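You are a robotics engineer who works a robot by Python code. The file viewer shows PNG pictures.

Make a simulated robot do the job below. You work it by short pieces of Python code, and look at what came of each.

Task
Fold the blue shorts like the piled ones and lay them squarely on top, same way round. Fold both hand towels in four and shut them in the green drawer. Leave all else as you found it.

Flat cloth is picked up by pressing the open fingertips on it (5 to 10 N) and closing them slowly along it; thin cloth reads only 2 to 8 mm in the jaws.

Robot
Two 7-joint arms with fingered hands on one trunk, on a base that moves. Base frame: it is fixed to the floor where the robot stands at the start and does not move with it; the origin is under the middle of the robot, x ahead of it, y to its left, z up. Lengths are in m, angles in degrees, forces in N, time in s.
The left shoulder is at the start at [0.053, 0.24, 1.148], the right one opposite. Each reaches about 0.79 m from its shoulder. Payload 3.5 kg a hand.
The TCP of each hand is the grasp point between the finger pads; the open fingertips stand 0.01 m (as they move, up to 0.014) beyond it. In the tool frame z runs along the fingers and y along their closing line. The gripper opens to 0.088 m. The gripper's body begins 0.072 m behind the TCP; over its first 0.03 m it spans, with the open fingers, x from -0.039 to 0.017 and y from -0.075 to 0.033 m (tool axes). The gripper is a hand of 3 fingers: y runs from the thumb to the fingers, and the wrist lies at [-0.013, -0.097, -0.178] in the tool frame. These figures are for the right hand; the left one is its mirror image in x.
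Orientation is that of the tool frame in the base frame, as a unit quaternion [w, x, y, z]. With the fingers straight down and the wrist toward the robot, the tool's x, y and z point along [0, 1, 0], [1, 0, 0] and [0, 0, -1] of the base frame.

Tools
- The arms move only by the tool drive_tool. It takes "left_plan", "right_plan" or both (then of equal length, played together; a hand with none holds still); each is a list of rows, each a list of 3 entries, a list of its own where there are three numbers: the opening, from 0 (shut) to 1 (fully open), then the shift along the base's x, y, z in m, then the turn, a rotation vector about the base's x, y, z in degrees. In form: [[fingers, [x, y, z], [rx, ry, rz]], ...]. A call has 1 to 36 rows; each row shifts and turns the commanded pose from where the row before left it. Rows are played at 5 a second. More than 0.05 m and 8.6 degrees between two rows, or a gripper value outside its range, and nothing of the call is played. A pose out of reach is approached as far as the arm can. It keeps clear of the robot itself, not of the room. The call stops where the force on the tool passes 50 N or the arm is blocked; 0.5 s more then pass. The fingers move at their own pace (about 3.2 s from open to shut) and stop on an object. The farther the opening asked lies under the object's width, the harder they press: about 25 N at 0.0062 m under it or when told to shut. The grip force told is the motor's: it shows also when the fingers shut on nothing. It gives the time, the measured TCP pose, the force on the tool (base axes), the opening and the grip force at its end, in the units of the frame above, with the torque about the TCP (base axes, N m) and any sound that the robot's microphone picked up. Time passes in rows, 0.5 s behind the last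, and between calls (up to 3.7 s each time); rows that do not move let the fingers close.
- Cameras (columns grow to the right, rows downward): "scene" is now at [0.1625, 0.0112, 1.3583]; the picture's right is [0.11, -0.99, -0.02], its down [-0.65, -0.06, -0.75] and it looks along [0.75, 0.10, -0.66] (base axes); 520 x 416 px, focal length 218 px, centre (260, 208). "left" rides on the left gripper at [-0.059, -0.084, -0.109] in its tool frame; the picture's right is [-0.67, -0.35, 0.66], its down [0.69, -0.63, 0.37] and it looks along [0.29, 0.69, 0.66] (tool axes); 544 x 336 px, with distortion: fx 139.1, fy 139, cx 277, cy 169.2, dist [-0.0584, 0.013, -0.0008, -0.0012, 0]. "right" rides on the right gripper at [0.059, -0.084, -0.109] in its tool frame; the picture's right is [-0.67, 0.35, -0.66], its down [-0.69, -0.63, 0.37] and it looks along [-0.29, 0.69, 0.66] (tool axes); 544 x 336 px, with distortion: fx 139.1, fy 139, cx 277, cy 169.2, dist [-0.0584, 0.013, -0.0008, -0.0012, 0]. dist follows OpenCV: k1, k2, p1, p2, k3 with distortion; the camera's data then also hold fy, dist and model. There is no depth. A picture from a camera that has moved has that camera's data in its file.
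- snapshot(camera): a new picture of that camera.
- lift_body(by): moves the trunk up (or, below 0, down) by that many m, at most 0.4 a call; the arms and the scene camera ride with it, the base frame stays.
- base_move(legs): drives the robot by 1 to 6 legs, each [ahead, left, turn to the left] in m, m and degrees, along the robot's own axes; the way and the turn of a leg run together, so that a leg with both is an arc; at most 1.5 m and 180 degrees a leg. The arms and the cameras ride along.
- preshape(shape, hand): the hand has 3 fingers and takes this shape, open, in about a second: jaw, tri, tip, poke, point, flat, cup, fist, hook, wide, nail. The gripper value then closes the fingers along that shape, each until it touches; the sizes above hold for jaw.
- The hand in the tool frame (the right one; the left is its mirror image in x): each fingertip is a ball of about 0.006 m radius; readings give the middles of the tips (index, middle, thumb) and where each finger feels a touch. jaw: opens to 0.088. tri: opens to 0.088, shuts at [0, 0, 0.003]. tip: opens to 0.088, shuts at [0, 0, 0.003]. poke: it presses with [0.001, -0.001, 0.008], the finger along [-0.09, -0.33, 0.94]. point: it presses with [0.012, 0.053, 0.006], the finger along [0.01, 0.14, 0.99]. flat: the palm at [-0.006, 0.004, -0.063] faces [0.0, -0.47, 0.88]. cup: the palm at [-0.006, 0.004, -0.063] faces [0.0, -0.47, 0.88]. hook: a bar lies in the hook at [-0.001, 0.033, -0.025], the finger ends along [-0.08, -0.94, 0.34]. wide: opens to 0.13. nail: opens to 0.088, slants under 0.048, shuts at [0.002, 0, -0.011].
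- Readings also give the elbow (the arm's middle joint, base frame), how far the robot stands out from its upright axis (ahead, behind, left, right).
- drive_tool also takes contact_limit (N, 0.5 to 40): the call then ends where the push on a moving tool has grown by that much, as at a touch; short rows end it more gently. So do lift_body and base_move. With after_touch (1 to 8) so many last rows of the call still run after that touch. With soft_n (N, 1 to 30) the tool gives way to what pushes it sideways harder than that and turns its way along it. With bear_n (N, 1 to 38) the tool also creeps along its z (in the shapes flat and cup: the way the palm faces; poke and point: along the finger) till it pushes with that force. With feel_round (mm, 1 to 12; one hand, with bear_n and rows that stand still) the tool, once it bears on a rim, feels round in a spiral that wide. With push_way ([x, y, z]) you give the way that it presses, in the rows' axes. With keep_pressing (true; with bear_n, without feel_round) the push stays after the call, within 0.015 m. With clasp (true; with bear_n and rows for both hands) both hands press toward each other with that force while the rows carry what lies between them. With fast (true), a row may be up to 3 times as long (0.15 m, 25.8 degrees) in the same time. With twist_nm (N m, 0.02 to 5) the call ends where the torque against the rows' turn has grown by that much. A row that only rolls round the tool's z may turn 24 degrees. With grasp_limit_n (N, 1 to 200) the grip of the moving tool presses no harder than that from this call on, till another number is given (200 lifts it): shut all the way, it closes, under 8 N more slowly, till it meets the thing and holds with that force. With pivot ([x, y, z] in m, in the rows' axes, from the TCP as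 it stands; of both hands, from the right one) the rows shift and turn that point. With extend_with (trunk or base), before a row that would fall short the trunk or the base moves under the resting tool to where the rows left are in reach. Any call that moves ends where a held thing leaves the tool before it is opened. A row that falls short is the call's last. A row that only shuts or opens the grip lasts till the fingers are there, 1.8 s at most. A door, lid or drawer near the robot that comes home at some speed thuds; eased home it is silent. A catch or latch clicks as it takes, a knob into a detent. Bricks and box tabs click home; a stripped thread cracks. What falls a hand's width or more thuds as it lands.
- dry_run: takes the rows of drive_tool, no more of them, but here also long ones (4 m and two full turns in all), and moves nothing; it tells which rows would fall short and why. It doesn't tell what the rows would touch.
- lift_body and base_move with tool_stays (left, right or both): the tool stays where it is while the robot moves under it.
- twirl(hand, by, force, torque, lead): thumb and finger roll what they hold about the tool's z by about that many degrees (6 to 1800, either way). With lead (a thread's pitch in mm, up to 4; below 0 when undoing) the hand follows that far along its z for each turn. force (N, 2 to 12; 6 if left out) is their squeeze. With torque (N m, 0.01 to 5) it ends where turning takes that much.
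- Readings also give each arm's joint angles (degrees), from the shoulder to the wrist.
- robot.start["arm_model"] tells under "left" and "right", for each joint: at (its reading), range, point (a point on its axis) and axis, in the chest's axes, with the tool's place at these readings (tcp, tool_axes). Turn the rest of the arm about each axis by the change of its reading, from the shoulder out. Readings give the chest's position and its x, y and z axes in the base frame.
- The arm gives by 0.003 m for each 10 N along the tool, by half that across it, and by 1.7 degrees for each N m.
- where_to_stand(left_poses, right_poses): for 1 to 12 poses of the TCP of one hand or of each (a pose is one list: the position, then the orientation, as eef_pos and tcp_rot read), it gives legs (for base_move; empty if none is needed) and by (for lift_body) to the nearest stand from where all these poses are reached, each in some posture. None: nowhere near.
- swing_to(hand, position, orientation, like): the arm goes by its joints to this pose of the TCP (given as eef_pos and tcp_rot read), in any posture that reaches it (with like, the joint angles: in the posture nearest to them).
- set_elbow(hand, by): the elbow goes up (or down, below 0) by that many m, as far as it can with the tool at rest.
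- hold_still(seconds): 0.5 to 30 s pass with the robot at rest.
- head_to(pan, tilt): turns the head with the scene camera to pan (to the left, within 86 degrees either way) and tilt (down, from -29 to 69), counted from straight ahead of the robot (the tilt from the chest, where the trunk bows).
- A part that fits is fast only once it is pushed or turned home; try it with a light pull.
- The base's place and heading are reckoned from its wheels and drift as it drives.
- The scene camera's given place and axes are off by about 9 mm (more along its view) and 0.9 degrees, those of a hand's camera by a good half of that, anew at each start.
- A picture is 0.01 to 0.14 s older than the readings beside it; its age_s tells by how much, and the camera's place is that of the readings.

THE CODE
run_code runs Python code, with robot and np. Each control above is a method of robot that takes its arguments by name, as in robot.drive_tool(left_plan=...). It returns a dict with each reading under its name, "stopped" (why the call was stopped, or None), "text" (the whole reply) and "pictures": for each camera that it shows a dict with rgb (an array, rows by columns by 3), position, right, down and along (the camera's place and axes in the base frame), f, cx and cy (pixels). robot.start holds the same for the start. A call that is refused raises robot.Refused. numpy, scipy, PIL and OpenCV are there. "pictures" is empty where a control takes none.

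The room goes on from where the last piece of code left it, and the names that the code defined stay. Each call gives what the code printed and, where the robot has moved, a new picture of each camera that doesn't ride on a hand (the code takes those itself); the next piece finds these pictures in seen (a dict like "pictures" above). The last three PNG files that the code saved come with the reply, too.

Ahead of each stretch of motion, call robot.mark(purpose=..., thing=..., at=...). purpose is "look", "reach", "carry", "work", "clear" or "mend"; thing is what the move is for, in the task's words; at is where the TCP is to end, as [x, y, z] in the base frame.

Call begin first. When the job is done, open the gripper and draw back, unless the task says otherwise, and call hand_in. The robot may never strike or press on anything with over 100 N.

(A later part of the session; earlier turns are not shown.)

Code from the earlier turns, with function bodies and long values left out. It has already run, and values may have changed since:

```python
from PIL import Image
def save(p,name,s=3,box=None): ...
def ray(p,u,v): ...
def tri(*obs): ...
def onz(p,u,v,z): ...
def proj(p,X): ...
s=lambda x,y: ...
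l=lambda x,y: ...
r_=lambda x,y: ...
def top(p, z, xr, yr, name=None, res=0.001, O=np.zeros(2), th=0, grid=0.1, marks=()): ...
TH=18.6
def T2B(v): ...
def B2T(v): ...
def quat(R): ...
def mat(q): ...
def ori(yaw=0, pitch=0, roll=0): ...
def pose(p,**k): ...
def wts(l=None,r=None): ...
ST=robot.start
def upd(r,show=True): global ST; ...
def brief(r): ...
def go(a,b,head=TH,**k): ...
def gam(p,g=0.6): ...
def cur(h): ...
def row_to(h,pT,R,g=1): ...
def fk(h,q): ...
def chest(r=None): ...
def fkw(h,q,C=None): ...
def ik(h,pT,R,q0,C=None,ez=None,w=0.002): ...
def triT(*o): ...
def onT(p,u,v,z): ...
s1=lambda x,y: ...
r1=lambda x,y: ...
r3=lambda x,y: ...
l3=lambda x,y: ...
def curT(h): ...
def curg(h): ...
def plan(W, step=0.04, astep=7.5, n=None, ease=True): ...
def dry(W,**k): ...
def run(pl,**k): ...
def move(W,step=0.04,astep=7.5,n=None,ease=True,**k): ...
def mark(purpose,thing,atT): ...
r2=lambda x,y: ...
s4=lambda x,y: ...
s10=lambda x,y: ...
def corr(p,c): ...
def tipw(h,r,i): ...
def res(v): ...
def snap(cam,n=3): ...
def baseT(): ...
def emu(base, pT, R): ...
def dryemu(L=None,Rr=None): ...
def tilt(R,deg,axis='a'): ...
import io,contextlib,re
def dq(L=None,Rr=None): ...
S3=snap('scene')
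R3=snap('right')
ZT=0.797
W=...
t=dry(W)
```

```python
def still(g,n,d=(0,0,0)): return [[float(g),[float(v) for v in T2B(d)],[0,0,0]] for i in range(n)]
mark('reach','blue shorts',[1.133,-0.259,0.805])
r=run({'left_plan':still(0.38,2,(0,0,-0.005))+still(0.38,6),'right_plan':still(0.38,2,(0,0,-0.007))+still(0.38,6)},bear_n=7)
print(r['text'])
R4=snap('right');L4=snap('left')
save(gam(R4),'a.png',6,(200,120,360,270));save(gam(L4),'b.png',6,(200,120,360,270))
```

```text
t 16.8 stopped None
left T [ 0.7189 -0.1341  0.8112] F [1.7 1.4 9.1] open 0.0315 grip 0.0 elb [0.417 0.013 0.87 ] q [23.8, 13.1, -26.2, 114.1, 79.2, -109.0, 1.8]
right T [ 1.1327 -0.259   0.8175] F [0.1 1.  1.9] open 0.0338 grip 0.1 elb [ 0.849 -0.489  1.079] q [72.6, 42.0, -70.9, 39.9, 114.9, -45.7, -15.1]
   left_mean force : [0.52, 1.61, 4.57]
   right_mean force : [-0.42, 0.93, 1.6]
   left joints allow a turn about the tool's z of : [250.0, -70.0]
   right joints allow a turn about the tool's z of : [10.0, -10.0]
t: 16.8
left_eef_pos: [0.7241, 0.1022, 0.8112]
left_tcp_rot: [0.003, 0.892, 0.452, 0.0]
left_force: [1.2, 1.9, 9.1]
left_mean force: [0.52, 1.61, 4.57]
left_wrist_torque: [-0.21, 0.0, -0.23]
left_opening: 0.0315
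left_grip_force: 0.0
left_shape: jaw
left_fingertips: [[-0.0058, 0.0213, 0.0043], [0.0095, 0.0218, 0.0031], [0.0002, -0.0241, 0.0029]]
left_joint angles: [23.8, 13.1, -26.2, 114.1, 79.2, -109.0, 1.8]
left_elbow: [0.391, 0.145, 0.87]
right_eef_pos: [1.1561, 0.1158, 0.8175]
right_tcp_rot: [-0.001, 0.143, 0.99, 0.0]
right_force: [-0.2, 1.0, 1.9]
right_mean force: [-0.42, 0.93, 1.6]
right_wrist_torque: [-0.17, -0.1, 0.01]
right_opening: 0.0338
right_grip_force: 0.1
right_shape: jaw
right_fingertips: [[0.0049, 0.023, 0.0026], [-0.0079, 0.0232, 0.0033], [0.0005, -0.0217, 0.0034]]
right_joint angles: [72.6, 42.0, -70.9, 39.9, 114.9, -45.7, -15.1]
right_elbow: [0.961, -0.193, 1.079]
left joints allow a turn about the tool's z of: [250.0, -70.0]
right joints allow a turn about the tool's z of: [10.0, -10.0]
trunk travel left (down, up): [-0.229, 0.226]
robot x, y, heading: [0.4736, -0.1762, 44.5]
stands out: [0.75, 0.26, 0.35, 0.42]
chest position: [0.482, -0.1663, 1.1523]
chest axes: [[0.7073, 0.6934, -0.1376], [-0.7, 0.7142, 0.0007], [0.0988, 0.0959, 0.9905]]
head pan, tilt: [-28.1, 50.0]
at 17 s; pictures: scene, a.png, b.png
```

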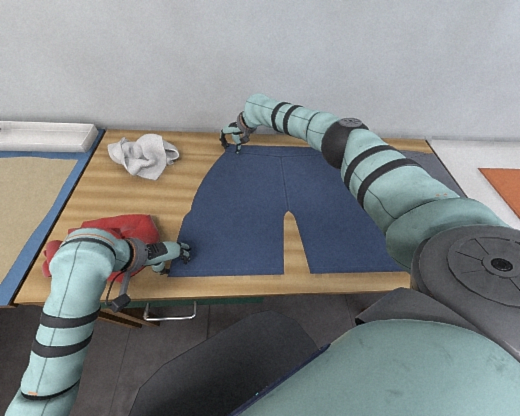

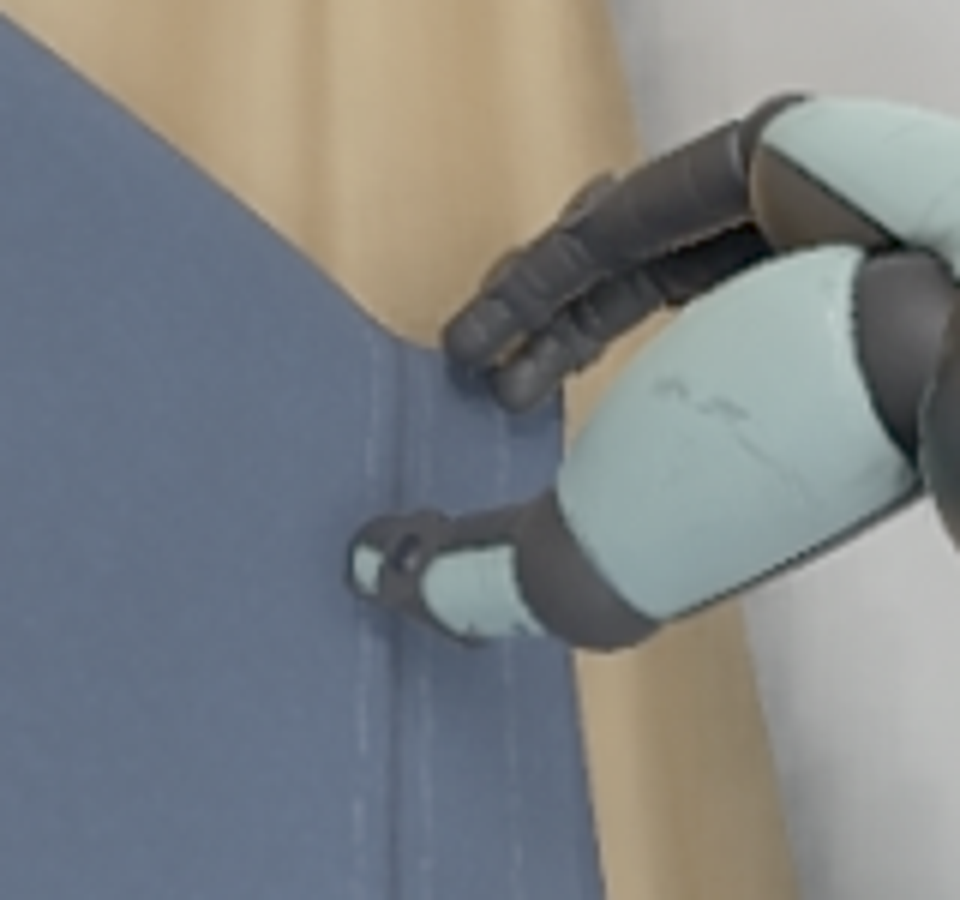

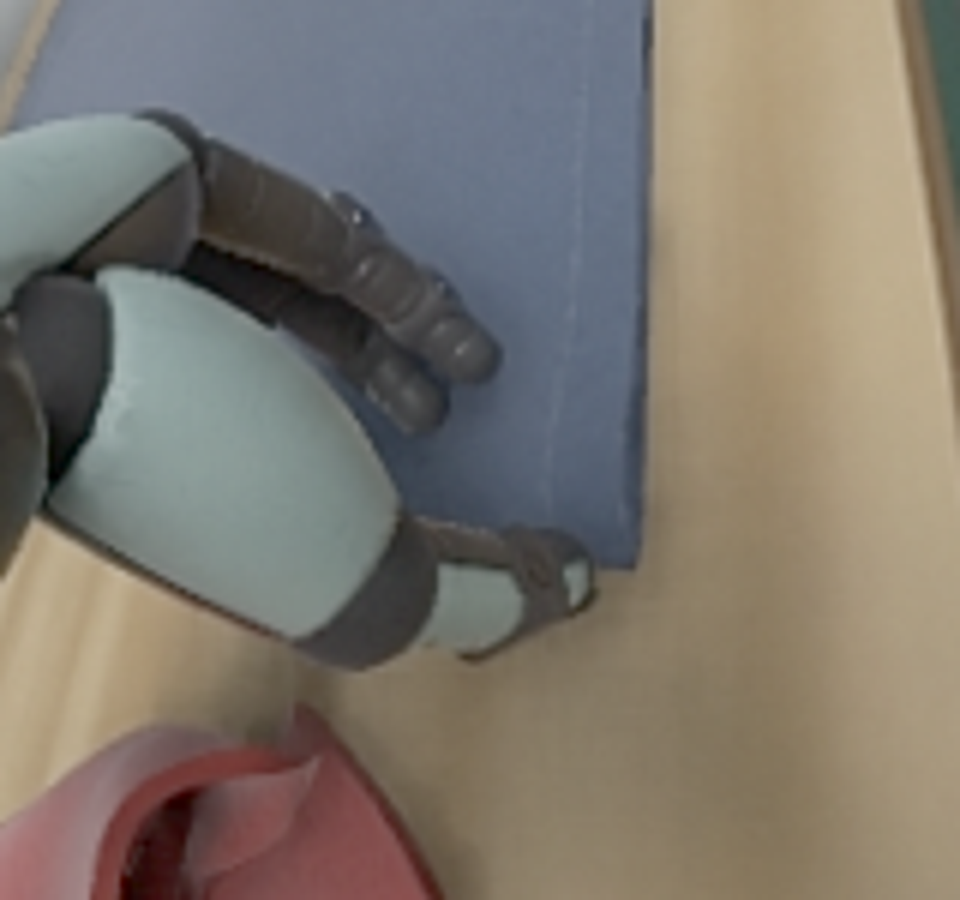

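```python
ZT=0.800
def closing(g0,shift,n=7,pre=0,post=3,dz=0):
    rows=still(g0,pre,(0,0,dz/pre)) if pre else []
    for i in range(n): rows+=still(g0*(1-(i+1)/n),1,np.array(shift)/n)
    return rows+still(0,post)
mark('work','blue shorts',[1.124,-0.271,0.81])
r=run({'left_plan':closing(0.38,[0.008,-0.012,0],pre=5),'right_plan':closing(0.38,[-0.008,-0.012,0],pre=5,dz=-0.004)},bear_n=7)
def hands(g=0.7):
    global Rn,Ln
    Rn=snap('right',2);Ln=snap('left',2)
    a=Image.fromarray(gam(Ln,g)['rgb']).crop((170,90,400,290)).resize((805,700),Image.BICUBIC);b=Image.fromarray(gam(Rn,g)['rgb']).crop((155,90,385,290)).resize((805,700),Image.BICUBIC)
    I=Image.new('RGB',(1610,700));I.paste(a,(0,0));I.paste(b,(805,0));I.save('h.png')
hands()
```

```text
t 20.1 stopped stopped in row 14 (right hand): the held thing left the tool; the commanded pose is now the measured one
left T [ 0.7262 -0.1463  0.812 ] F [-0.4 -0.3  1. ] open 0.0 grip 18.4 elb [0.427 0.007 0.871] q [25.4, 11.7, -27.7, 112.6, 77.7, -108.8, 3.0]
right T [ 1.1252 -0.2709  0.8114] F [1.  2.3 6.2] open 0.0 grip 0.0 elb [ 0.849 -0.509  1.078] q [70.8, 45.3, -71.4, 45.6, 112.8, -43.6, -12.9]
   left_mean force : [-2.81, 2.67, 10.03]
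   right_mean force : [-0.87, 3.12, 5.39]
   left joints allow a turn about the tool's z of : [250.0, -70.0]
   right joints allow a turn about the tool's z of : [10.0, -10.0]
   stopped in row 14 (right hand) : the held thing left the tool; the commanded pose is now the measured one
at 20 s; pictures: scene, h.png
```

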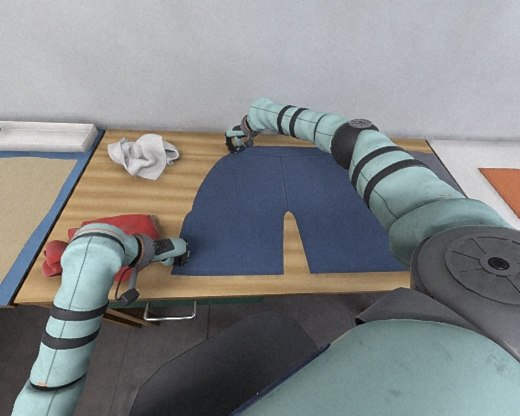

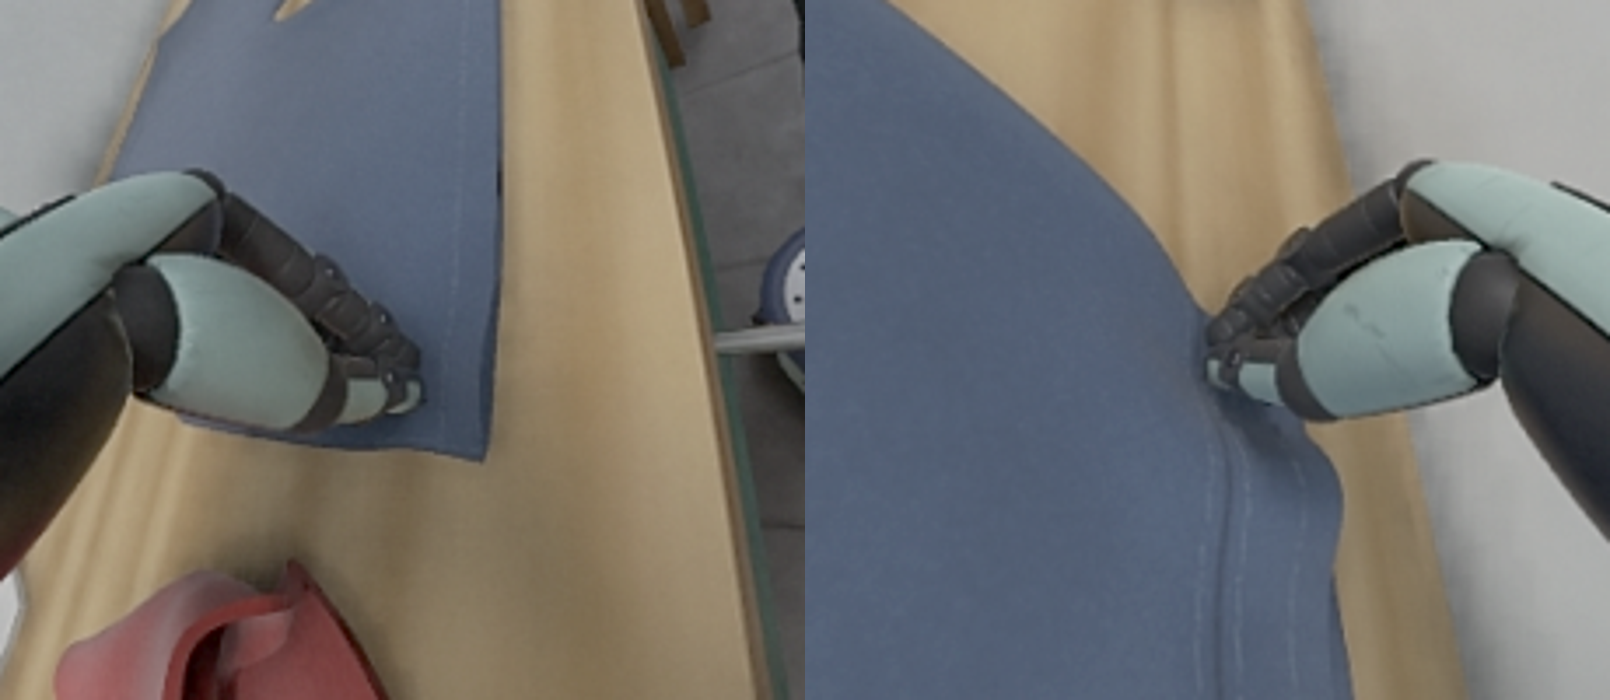

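```python
mark('mend','blue shorts',[1.115,-0.285,0.835])
r=move({'left':[([0.728,-0.149,0.828],None,0.05),([0.735,-0.162,0.832],ori(-52),0.85)],
        'right':[([1.124,-0.272,0.832],None,0.05),([1.115,-0.285,0.838],ori(50),0.85)]},n=12)
hands()
for h in ('left','right'): print([B2T(tipw(h,ST,i)).round(4) for i in range(3)])
def tipsT(h): return [B2T(tipw(h,ST,i)) for i in range(3)]
top(Rn,0.803,(0.95,1.25),(-0.45,-0.1),'a.png',th=TH,grid=0.05,res=0.0005,marks=tipsT('right'))
top(Ln,0.803,(0.62,0.92),(-0.35,0.0),'b.png',th=TH,grid=0.05,res=0.0005,marks=tipsT('left'))
```

```text
t 22.9 stopped None
left T [ 0.7355 -0.1618  0.8304] F [-0.9  1.1  0.1] open 0.0699 grip 0.1 elb [0.446 0.017 0.88 ] q [29.5, 12.8, -31.5, 113.9, 76.4, -107.4, 11.1]
right T [ 1.1154 -0.2845  0.8353] F [0.3 1.8 0.2] open 0.0713 grip 0.0 elb [ 0.851 -0.546  1.104] q [72.7, 53.7, -76.6, 59.8, 104.3, -40.5, 4.4]
   left joints allow a turn about the tool's z of : [250.0, -60.0]
   right joints allow a turn about the tool's z of : [0.0, -30.0]
[array([ 0.7555, -0.1965,  0.8261]), array([ 0.7675, -0.1871,  0.827 ]), array([ 0.7111, -0.1302,  0.8279])]
[array([ 1.1384, -0.2503,  0.8322]), array([ 1.1484, -0.2596,  0.832 ]), array([ 1.0893, -0.3165,  0.832 ])]
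at 23 s; pictures: scene, h.png, a.png, b.png
```

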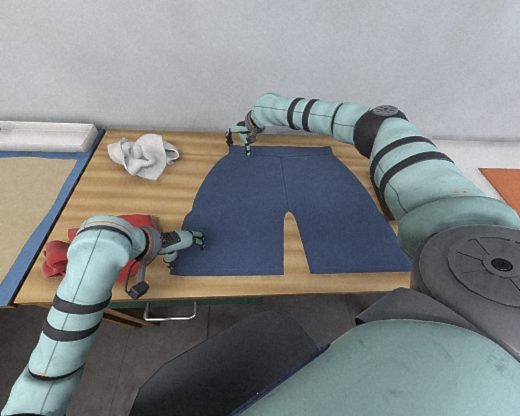

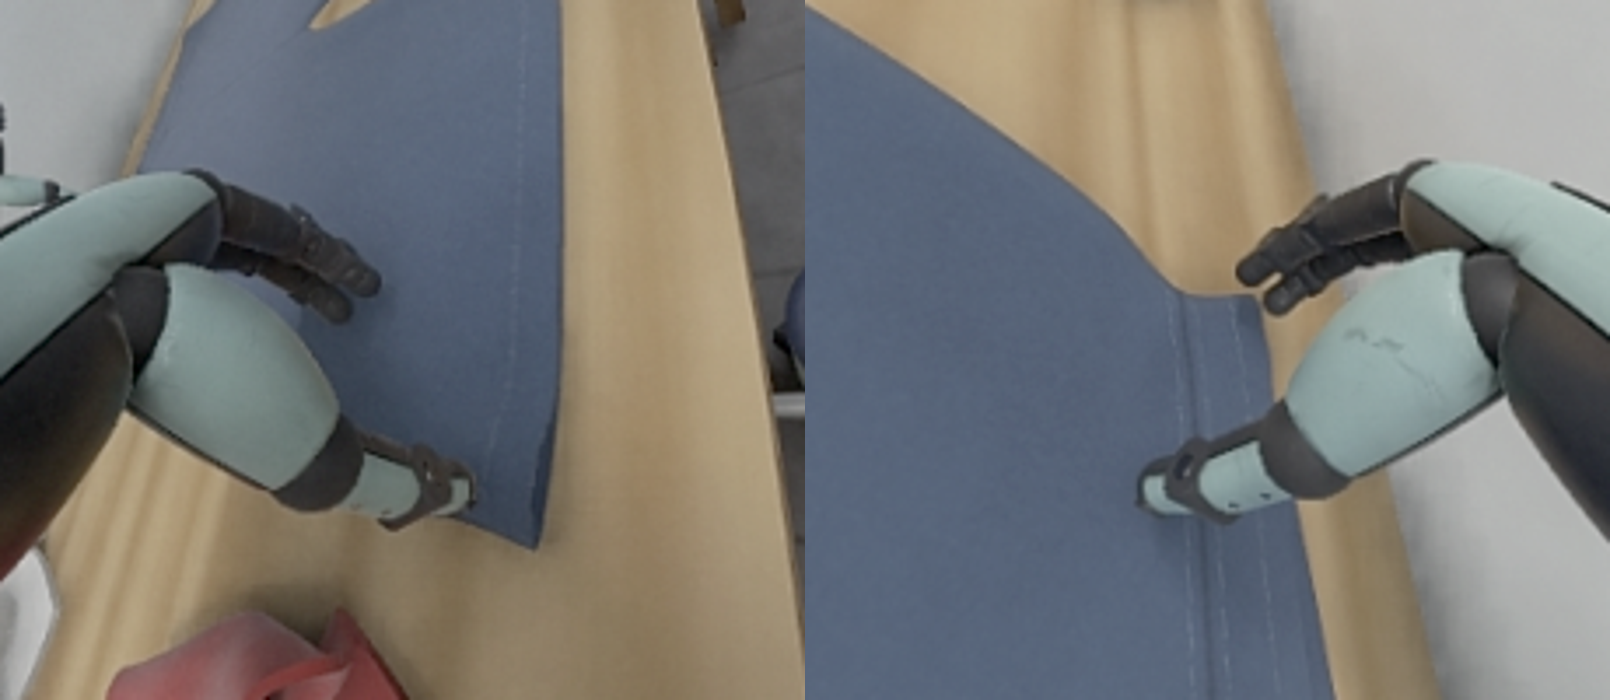

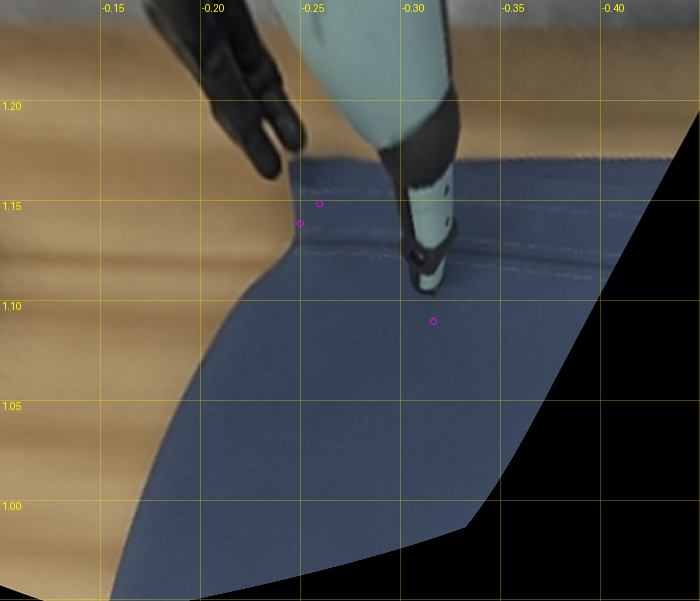

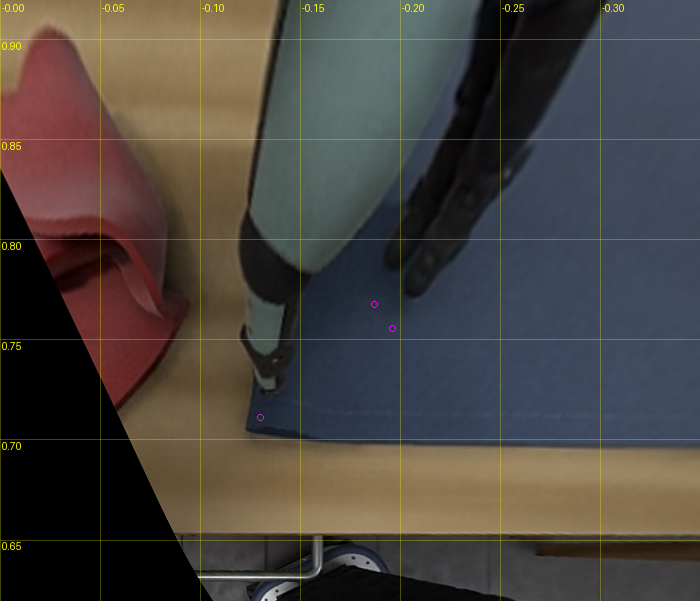

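```python
mark('reach','blue shorts',[1.115,-0.295,0.81])
pl=plan({'left':[([0.742,-0.171,0.815],ori(-52,1),0.87)],'right':[([1.115,-0.295,0.816],ori(50,0.5),0.87)]},n=3)
for k in pl: pl[k]+=still(0.87,6)
r=run(pl,bear_n=8)
print([x for x in r['text'].split('\n') if 'finger' in x or 'touch' in x or 'torque' in x])
for h in ('left','right'): print([B2T(tipw(h,ST,i)).round(4) for i in range(3)])
hands()
```

```text
t 25.2 stopped None
left T [ 0.7414 -0.1705  0.811 ] F [-0.2  2.8  9.7] open 0.0789 grip 2.7 elb [0.44  0.006 0.875] q [27.9, 11.1, -32.4, 110.4, 71.8, -102.1, 6.3]
right T [ 1.1146 -0.2952  0.8112] F [-1.   1.1  6.6] open 0.077 grip 0.0 elb [ 0.847 -0.548  1.089] q [69.5, 52.7, -75.6, 57.8, 103.6, -37.6, 1.0]
   left_mean force : [-1.88, 2.12, 9.31]
   right_mean force : [-1.14, 0.53, 4.24]
   left joints allow a turn about the tool's z of : [250.0, -60.0]
   right joints allow a turn about the tool's z of : [0.0, -30.0]
['left_wrist_torque: [0.23, 0.29, -0.14]', 'left_fingertips: [[-0.0055, 0.0446, 0.0041], [0.009, 0.0451, 0.0024], [-0.0001, -0.0452, 0.0034]]', 'right_wrist_torque: [-0.08, -0.14, -0.15]', 'right_fingertips: [[0.0047, 0.0438, 0.0033], [-0.009, 0.0438, 0.0035], [0.0004, -0.0459, 0.0031]]']
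[array([ 0.7649, -0.2089,  0.8075]), array([ 0.7765, -0.2003,  0.8093]), array([ 0.7133, -0.1352,  0.807 ])]
[array([ 1.1392, -0.2586,  0.8084]), array([ 1.1497, -0.2675,  0.8082]), array([ 1.0847, -0.3301,  0.8076])]
at 25 s; pictures: scene, h.png
```

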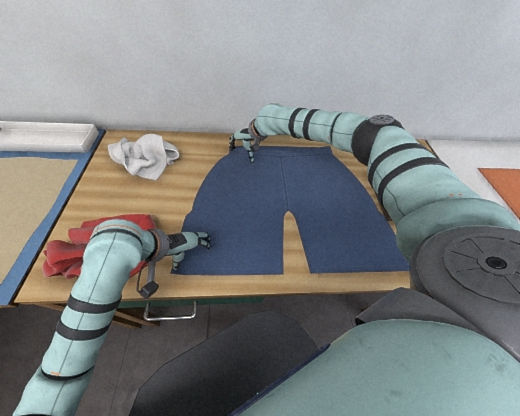

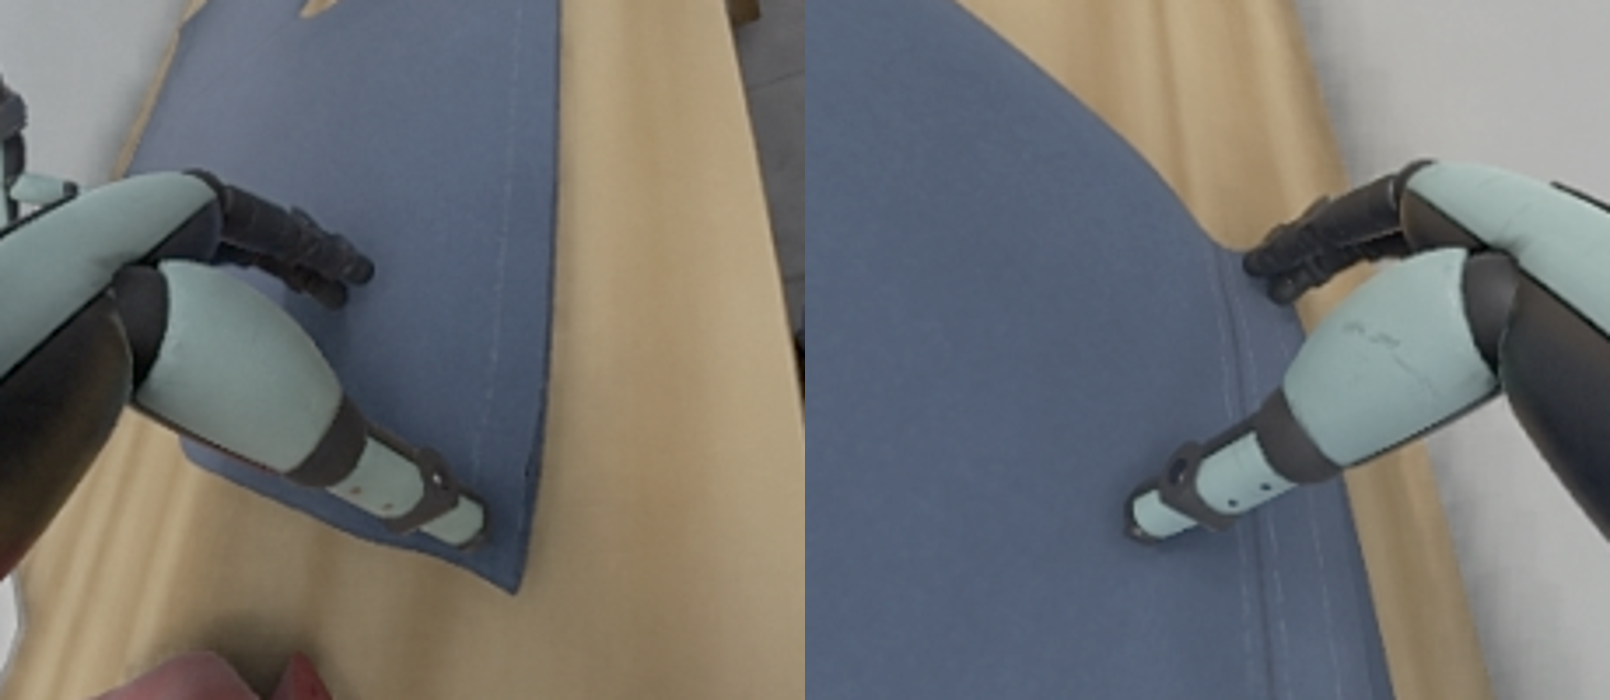

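```python
mark('work','blue shorts',[1.105,-0.307,0.81])
r=run({'left_plan':closing(0.87,[0.010,-0.013,0],n=20,pre=1),'right_plan':closing(0.87,[-0.010,-0.012,0],n=20,pre=1)},bear_n=8)
print([x for x in r['text'].split('\n') if 'finger' in x or 'touch' in x or 'torque' in x])
hands()
```

```text
t 42.0 stopped None
left T [ 0.7516 -0.184   0.8105] F [0.3 1.2 6.6] open 0.0048 grip 24.3 elb [ 0.45  -0.001  0.877] q [29.3, 9.4, -33.7, 108.1, 70.1, -100.2, 6.2]
right T [ 1.1044 -0.3056  0.8108] F [1.1 2.5 8.4] open 0.006 grip 25.7 elb [ 0.846 -0.565  1.093] q [68.6, 56.0, -76.2, 63.3, 100.8, -36.2, 4.4]
   left_mean force : [-0.8, 1.19, 7.75]
   right_mean force : [0.62, 2.72, 8.32]
   left joints allow a turn about the tool's z of : [250.0, -50.0]
   right joints allow a turn about the tool's z of : [0.0, -30.0]
['left_wrist_torque: [0.07, 0.08, -0.14]', 'left_fingertips: [[-0.0051, 0.0067, 0.0032], [0.0087, 0.0072, 0.0024], [-0.0006, -0.0059, 0.0009]]', 'right_wrist_torque: [-0.18, -0.06, 0.17]', 'right_fingertips: [[0.0049, 0.0082, 0.0027], [-0.0086, 0.0067, 0.0026], [0.0011, -0.0062, 0.002]]']
at 42 s; pictures: scene, h.png
```

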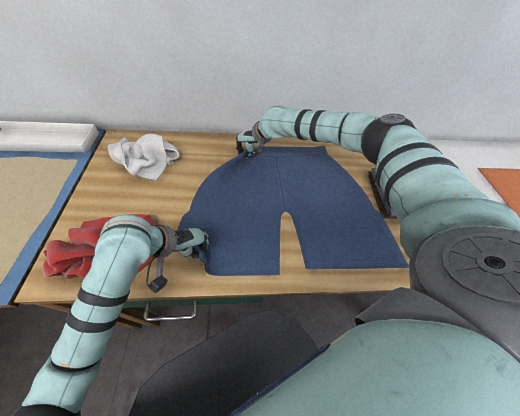

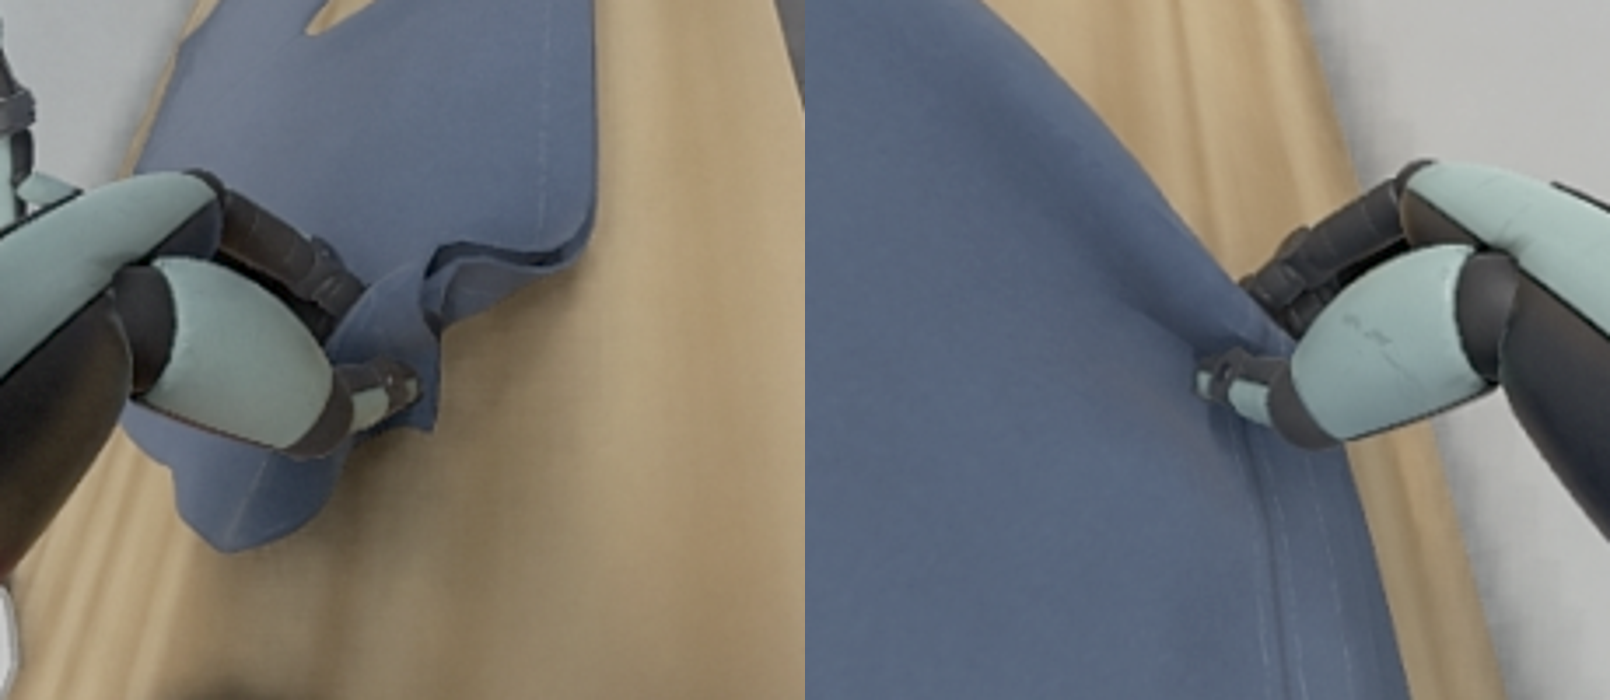

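```python
S5=snap('scene')
top(S5,0.803,(0.6,1.25),(-0.9,0.1),'a.png',th=TH,grid=0.05,res=0.0007,marks=[curT('left'),curT('right')])
top(Rn,0.803,(0.9,1.25),(-0.65,-0.1),'b.png',th=TH,grid=0.05,res=0.0006,marks=tipsT('right'))
top(Ln,0.803,(0.62,1.0),(-0.6,-0.05),'c.png',th=TH,grid=0.05,res=0.0006,marks=tipsT('left'))
```

```text
at 42 s; pictures: a.png, b.png, c.png
```

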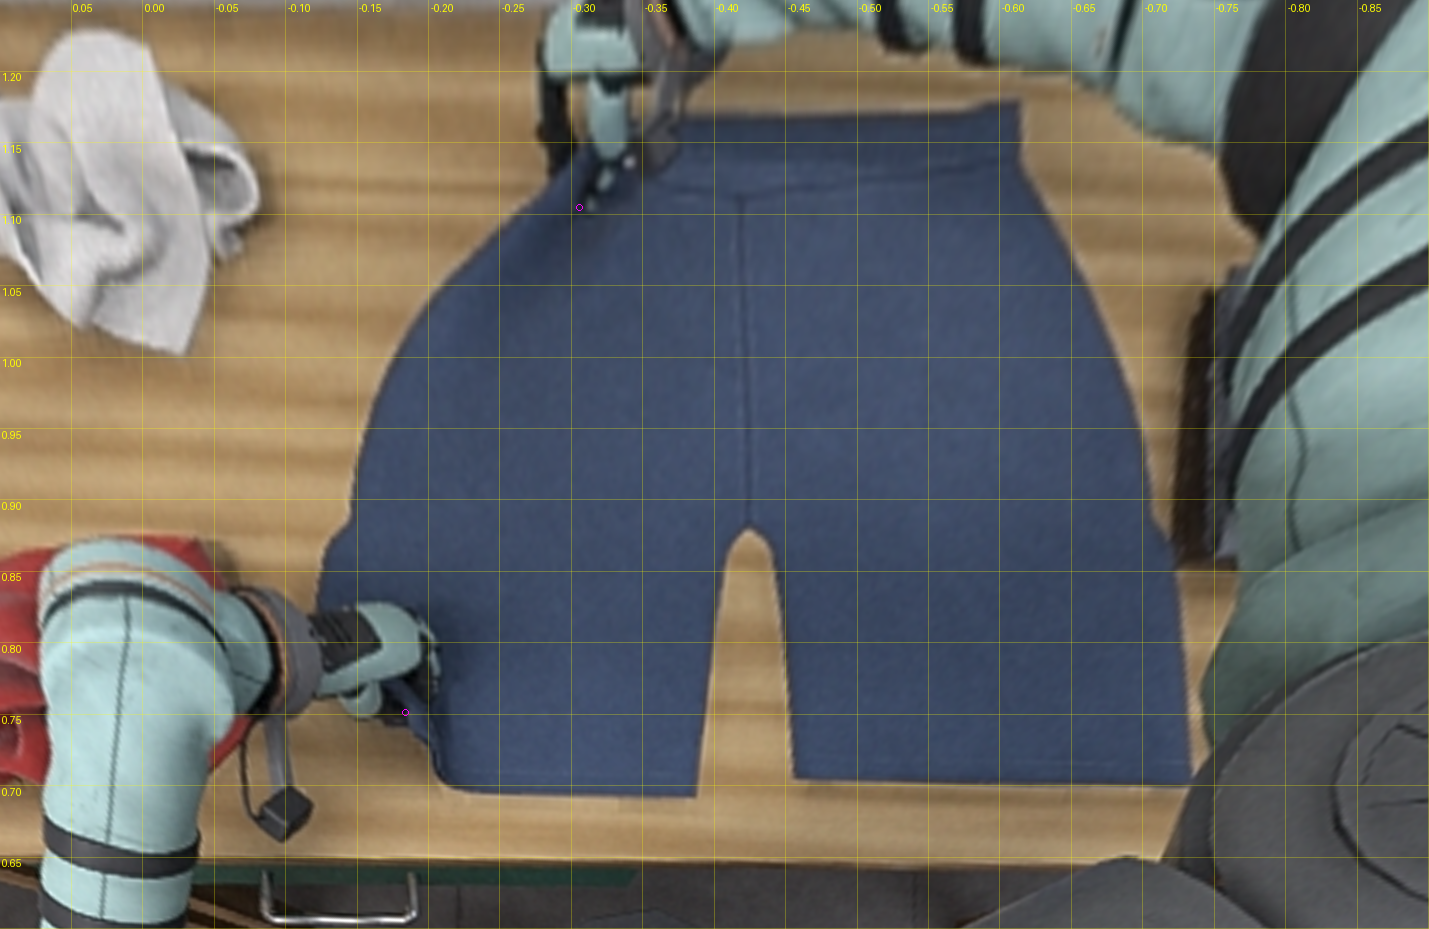

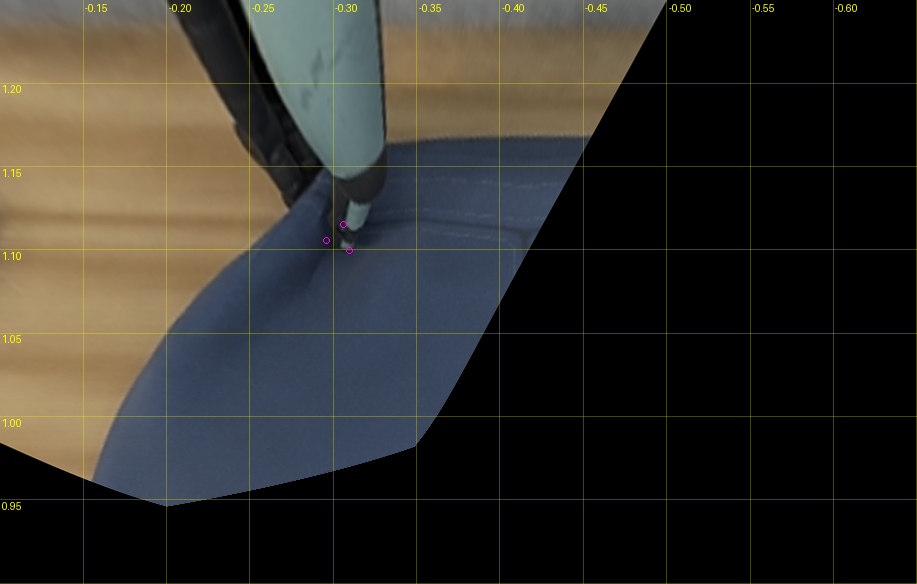

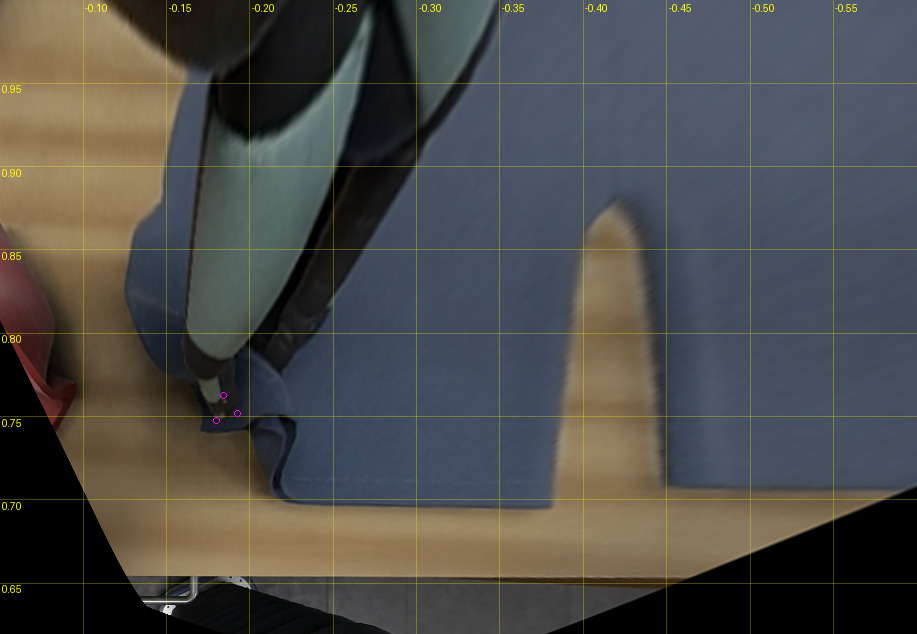

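```python
B0=baseT();B1=B0+[0,-0.24,0];print(B0)
for tl in (0,15,30):
    print(tl,dq([(B0,[0.765,-0.30,0.965],tilt(ori(-52),tl/2)),(B1,[0.765,-0.62,0.89],tilt(ori(-52),tl)),(B1,[0.77,-0.655,0.83],tilt(ori(-52),tl))],
            [(B0,[1.095,-0.41,0.895],tilt(ori(45),25)),(B1,[1.095,-0.41,0.895],tilt(ori(45),25)),(B1,[1.095,-0.53,0.83],tilt(ori(35),45))]))
W={'left':[([0.757,-0.215,0.875],tilt(ori(-52),4)),([0.765,-0.30,0.965],tilt(ori(-52),12))],
   'right':[([1.10,-0.33,0.86],tilt(ori(48),12)),([1.095,-0.395,0.895],tilt(ori(45),28))]}
t=dry(W,step=0.03)
if t.startswith('every'):
    mark('work','blue shorts',[1.095,-0.395,0.895])
    r=move(W,step=0.03)
    hands();S6=snap('scene');save(S6,'a.png',4,(120,80,440,320))
```

```text
[ 0.39266249 -0.31805592 25.9       ]
0 ok
15 ok
30 l r3 robot's body 0.07
8 rows: every row is in reach
t 44.0 stopped None
left T [ 0.7652 -0.3009  0.962 ] F [-0.7  0.1 -1.3] open 0.0046 grip 24.9 elb [ 6.260e-01 -1.000e-03  1.055e+00] q [77.6, 8.1, -56.6, 105.1, 89.8, -109.3, 54.9]
right T [ 1.0943 -0.396   0.8902] F [-0.1  0.3 -1. ] open 0.0051 grip 25.5 elb [ 0.789 -0.682  1.085] q [42.7, 72.8, -44.2, 75.5, 138.4, -34.3, -26.9]
   left joints allow a turn about the tool's z of : [100.0, -80.0]
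   right joints allow a turn about the tool's z of : [10.0, -50.0]
at 44 s; pictures: scene, h.png, a.png
```

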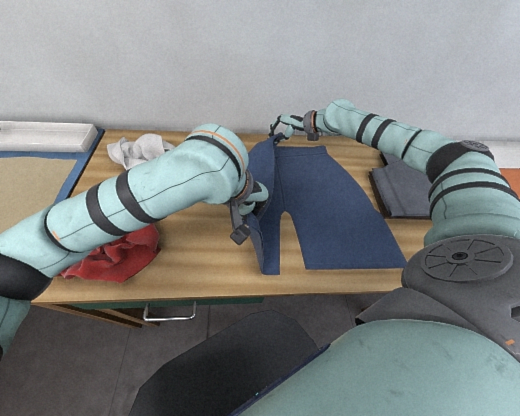

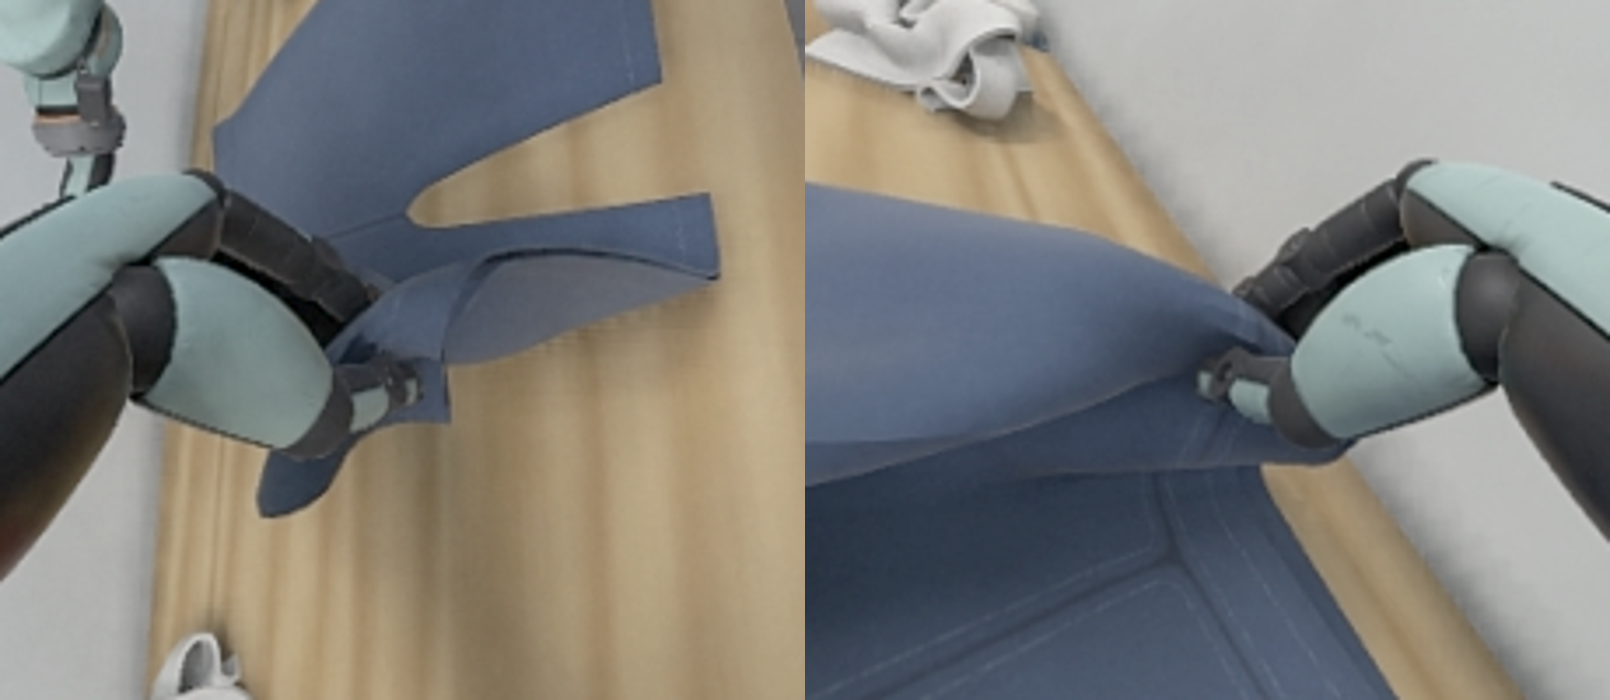

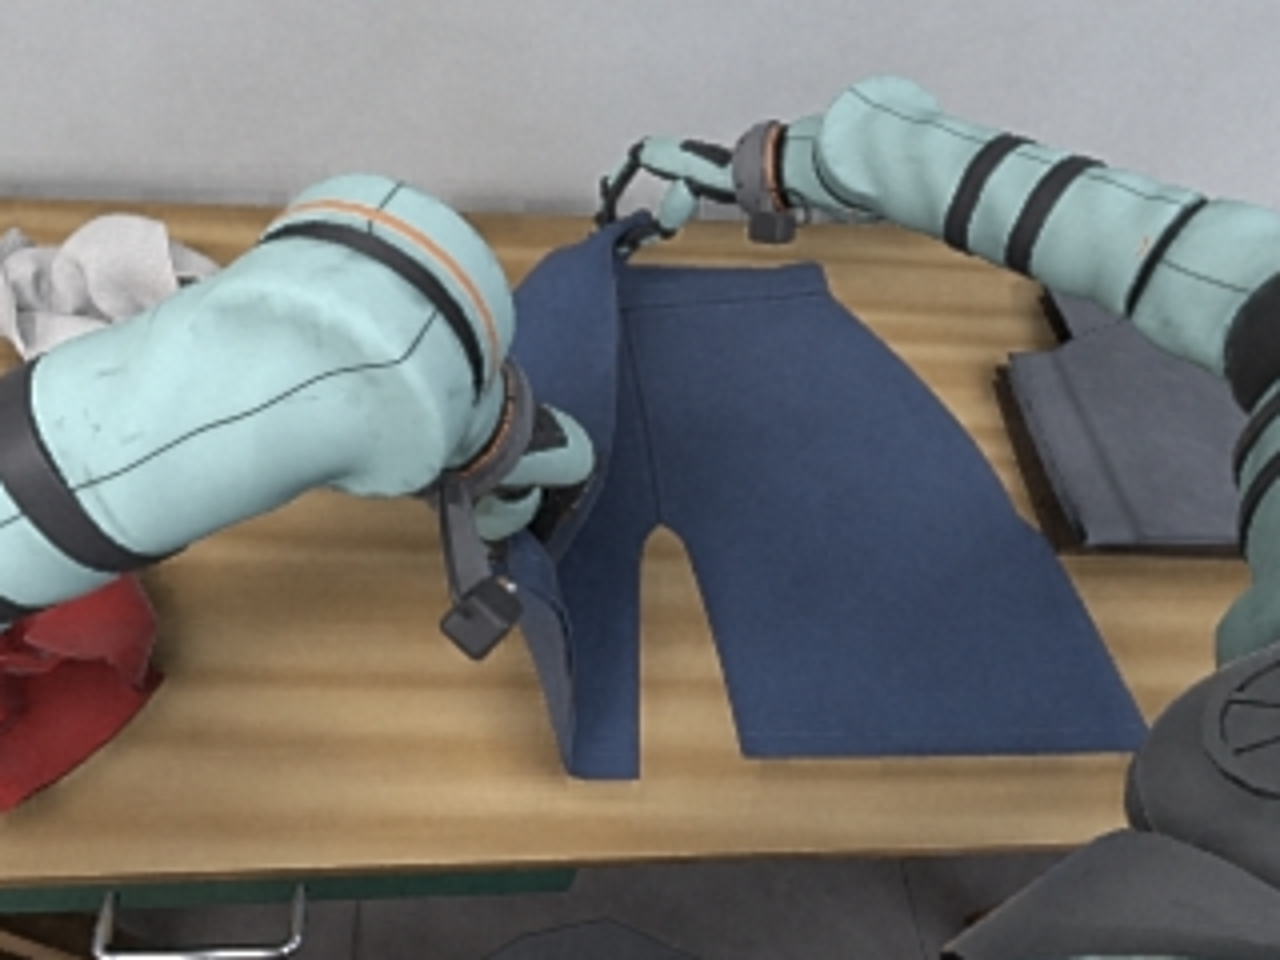

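```python
mark('work','blue shorts',[0.765,-0.53,0.962])
b=baseT()
r=go(b[0],b[1]-0.23,TH+b[2],tool_stays='right')
hands();S6=snap('scene');save(S6,'a.png',4,(60,80,380,320))
```

```text
t 49.7 stopped None
left T [ 0.7669 -0.5372  0.9616] F [-0.2  1.1 -0.7] open 0.0028 grip 25.4 elb [ 0.631 -0.236  1.054] q [77.6, 8.0, -56.6, 105.0, 89.7, -109.2, 54.9]
right T [ 1.0982 -0.4052  0.8902] F [-1.  -0.6 -0.3] open 0.0051 grip 25.0 elb [ 0.854 -0.762  1.102] q [74.4, 50.0, -77.2, 64.1, 110.6, -16.8, 5.9]
base [ 0.393 -0.549] 44.2 [0.74, 0.26, 0.3, 0.46]
at 50 s; pictures: scene, h.png, a.png
```

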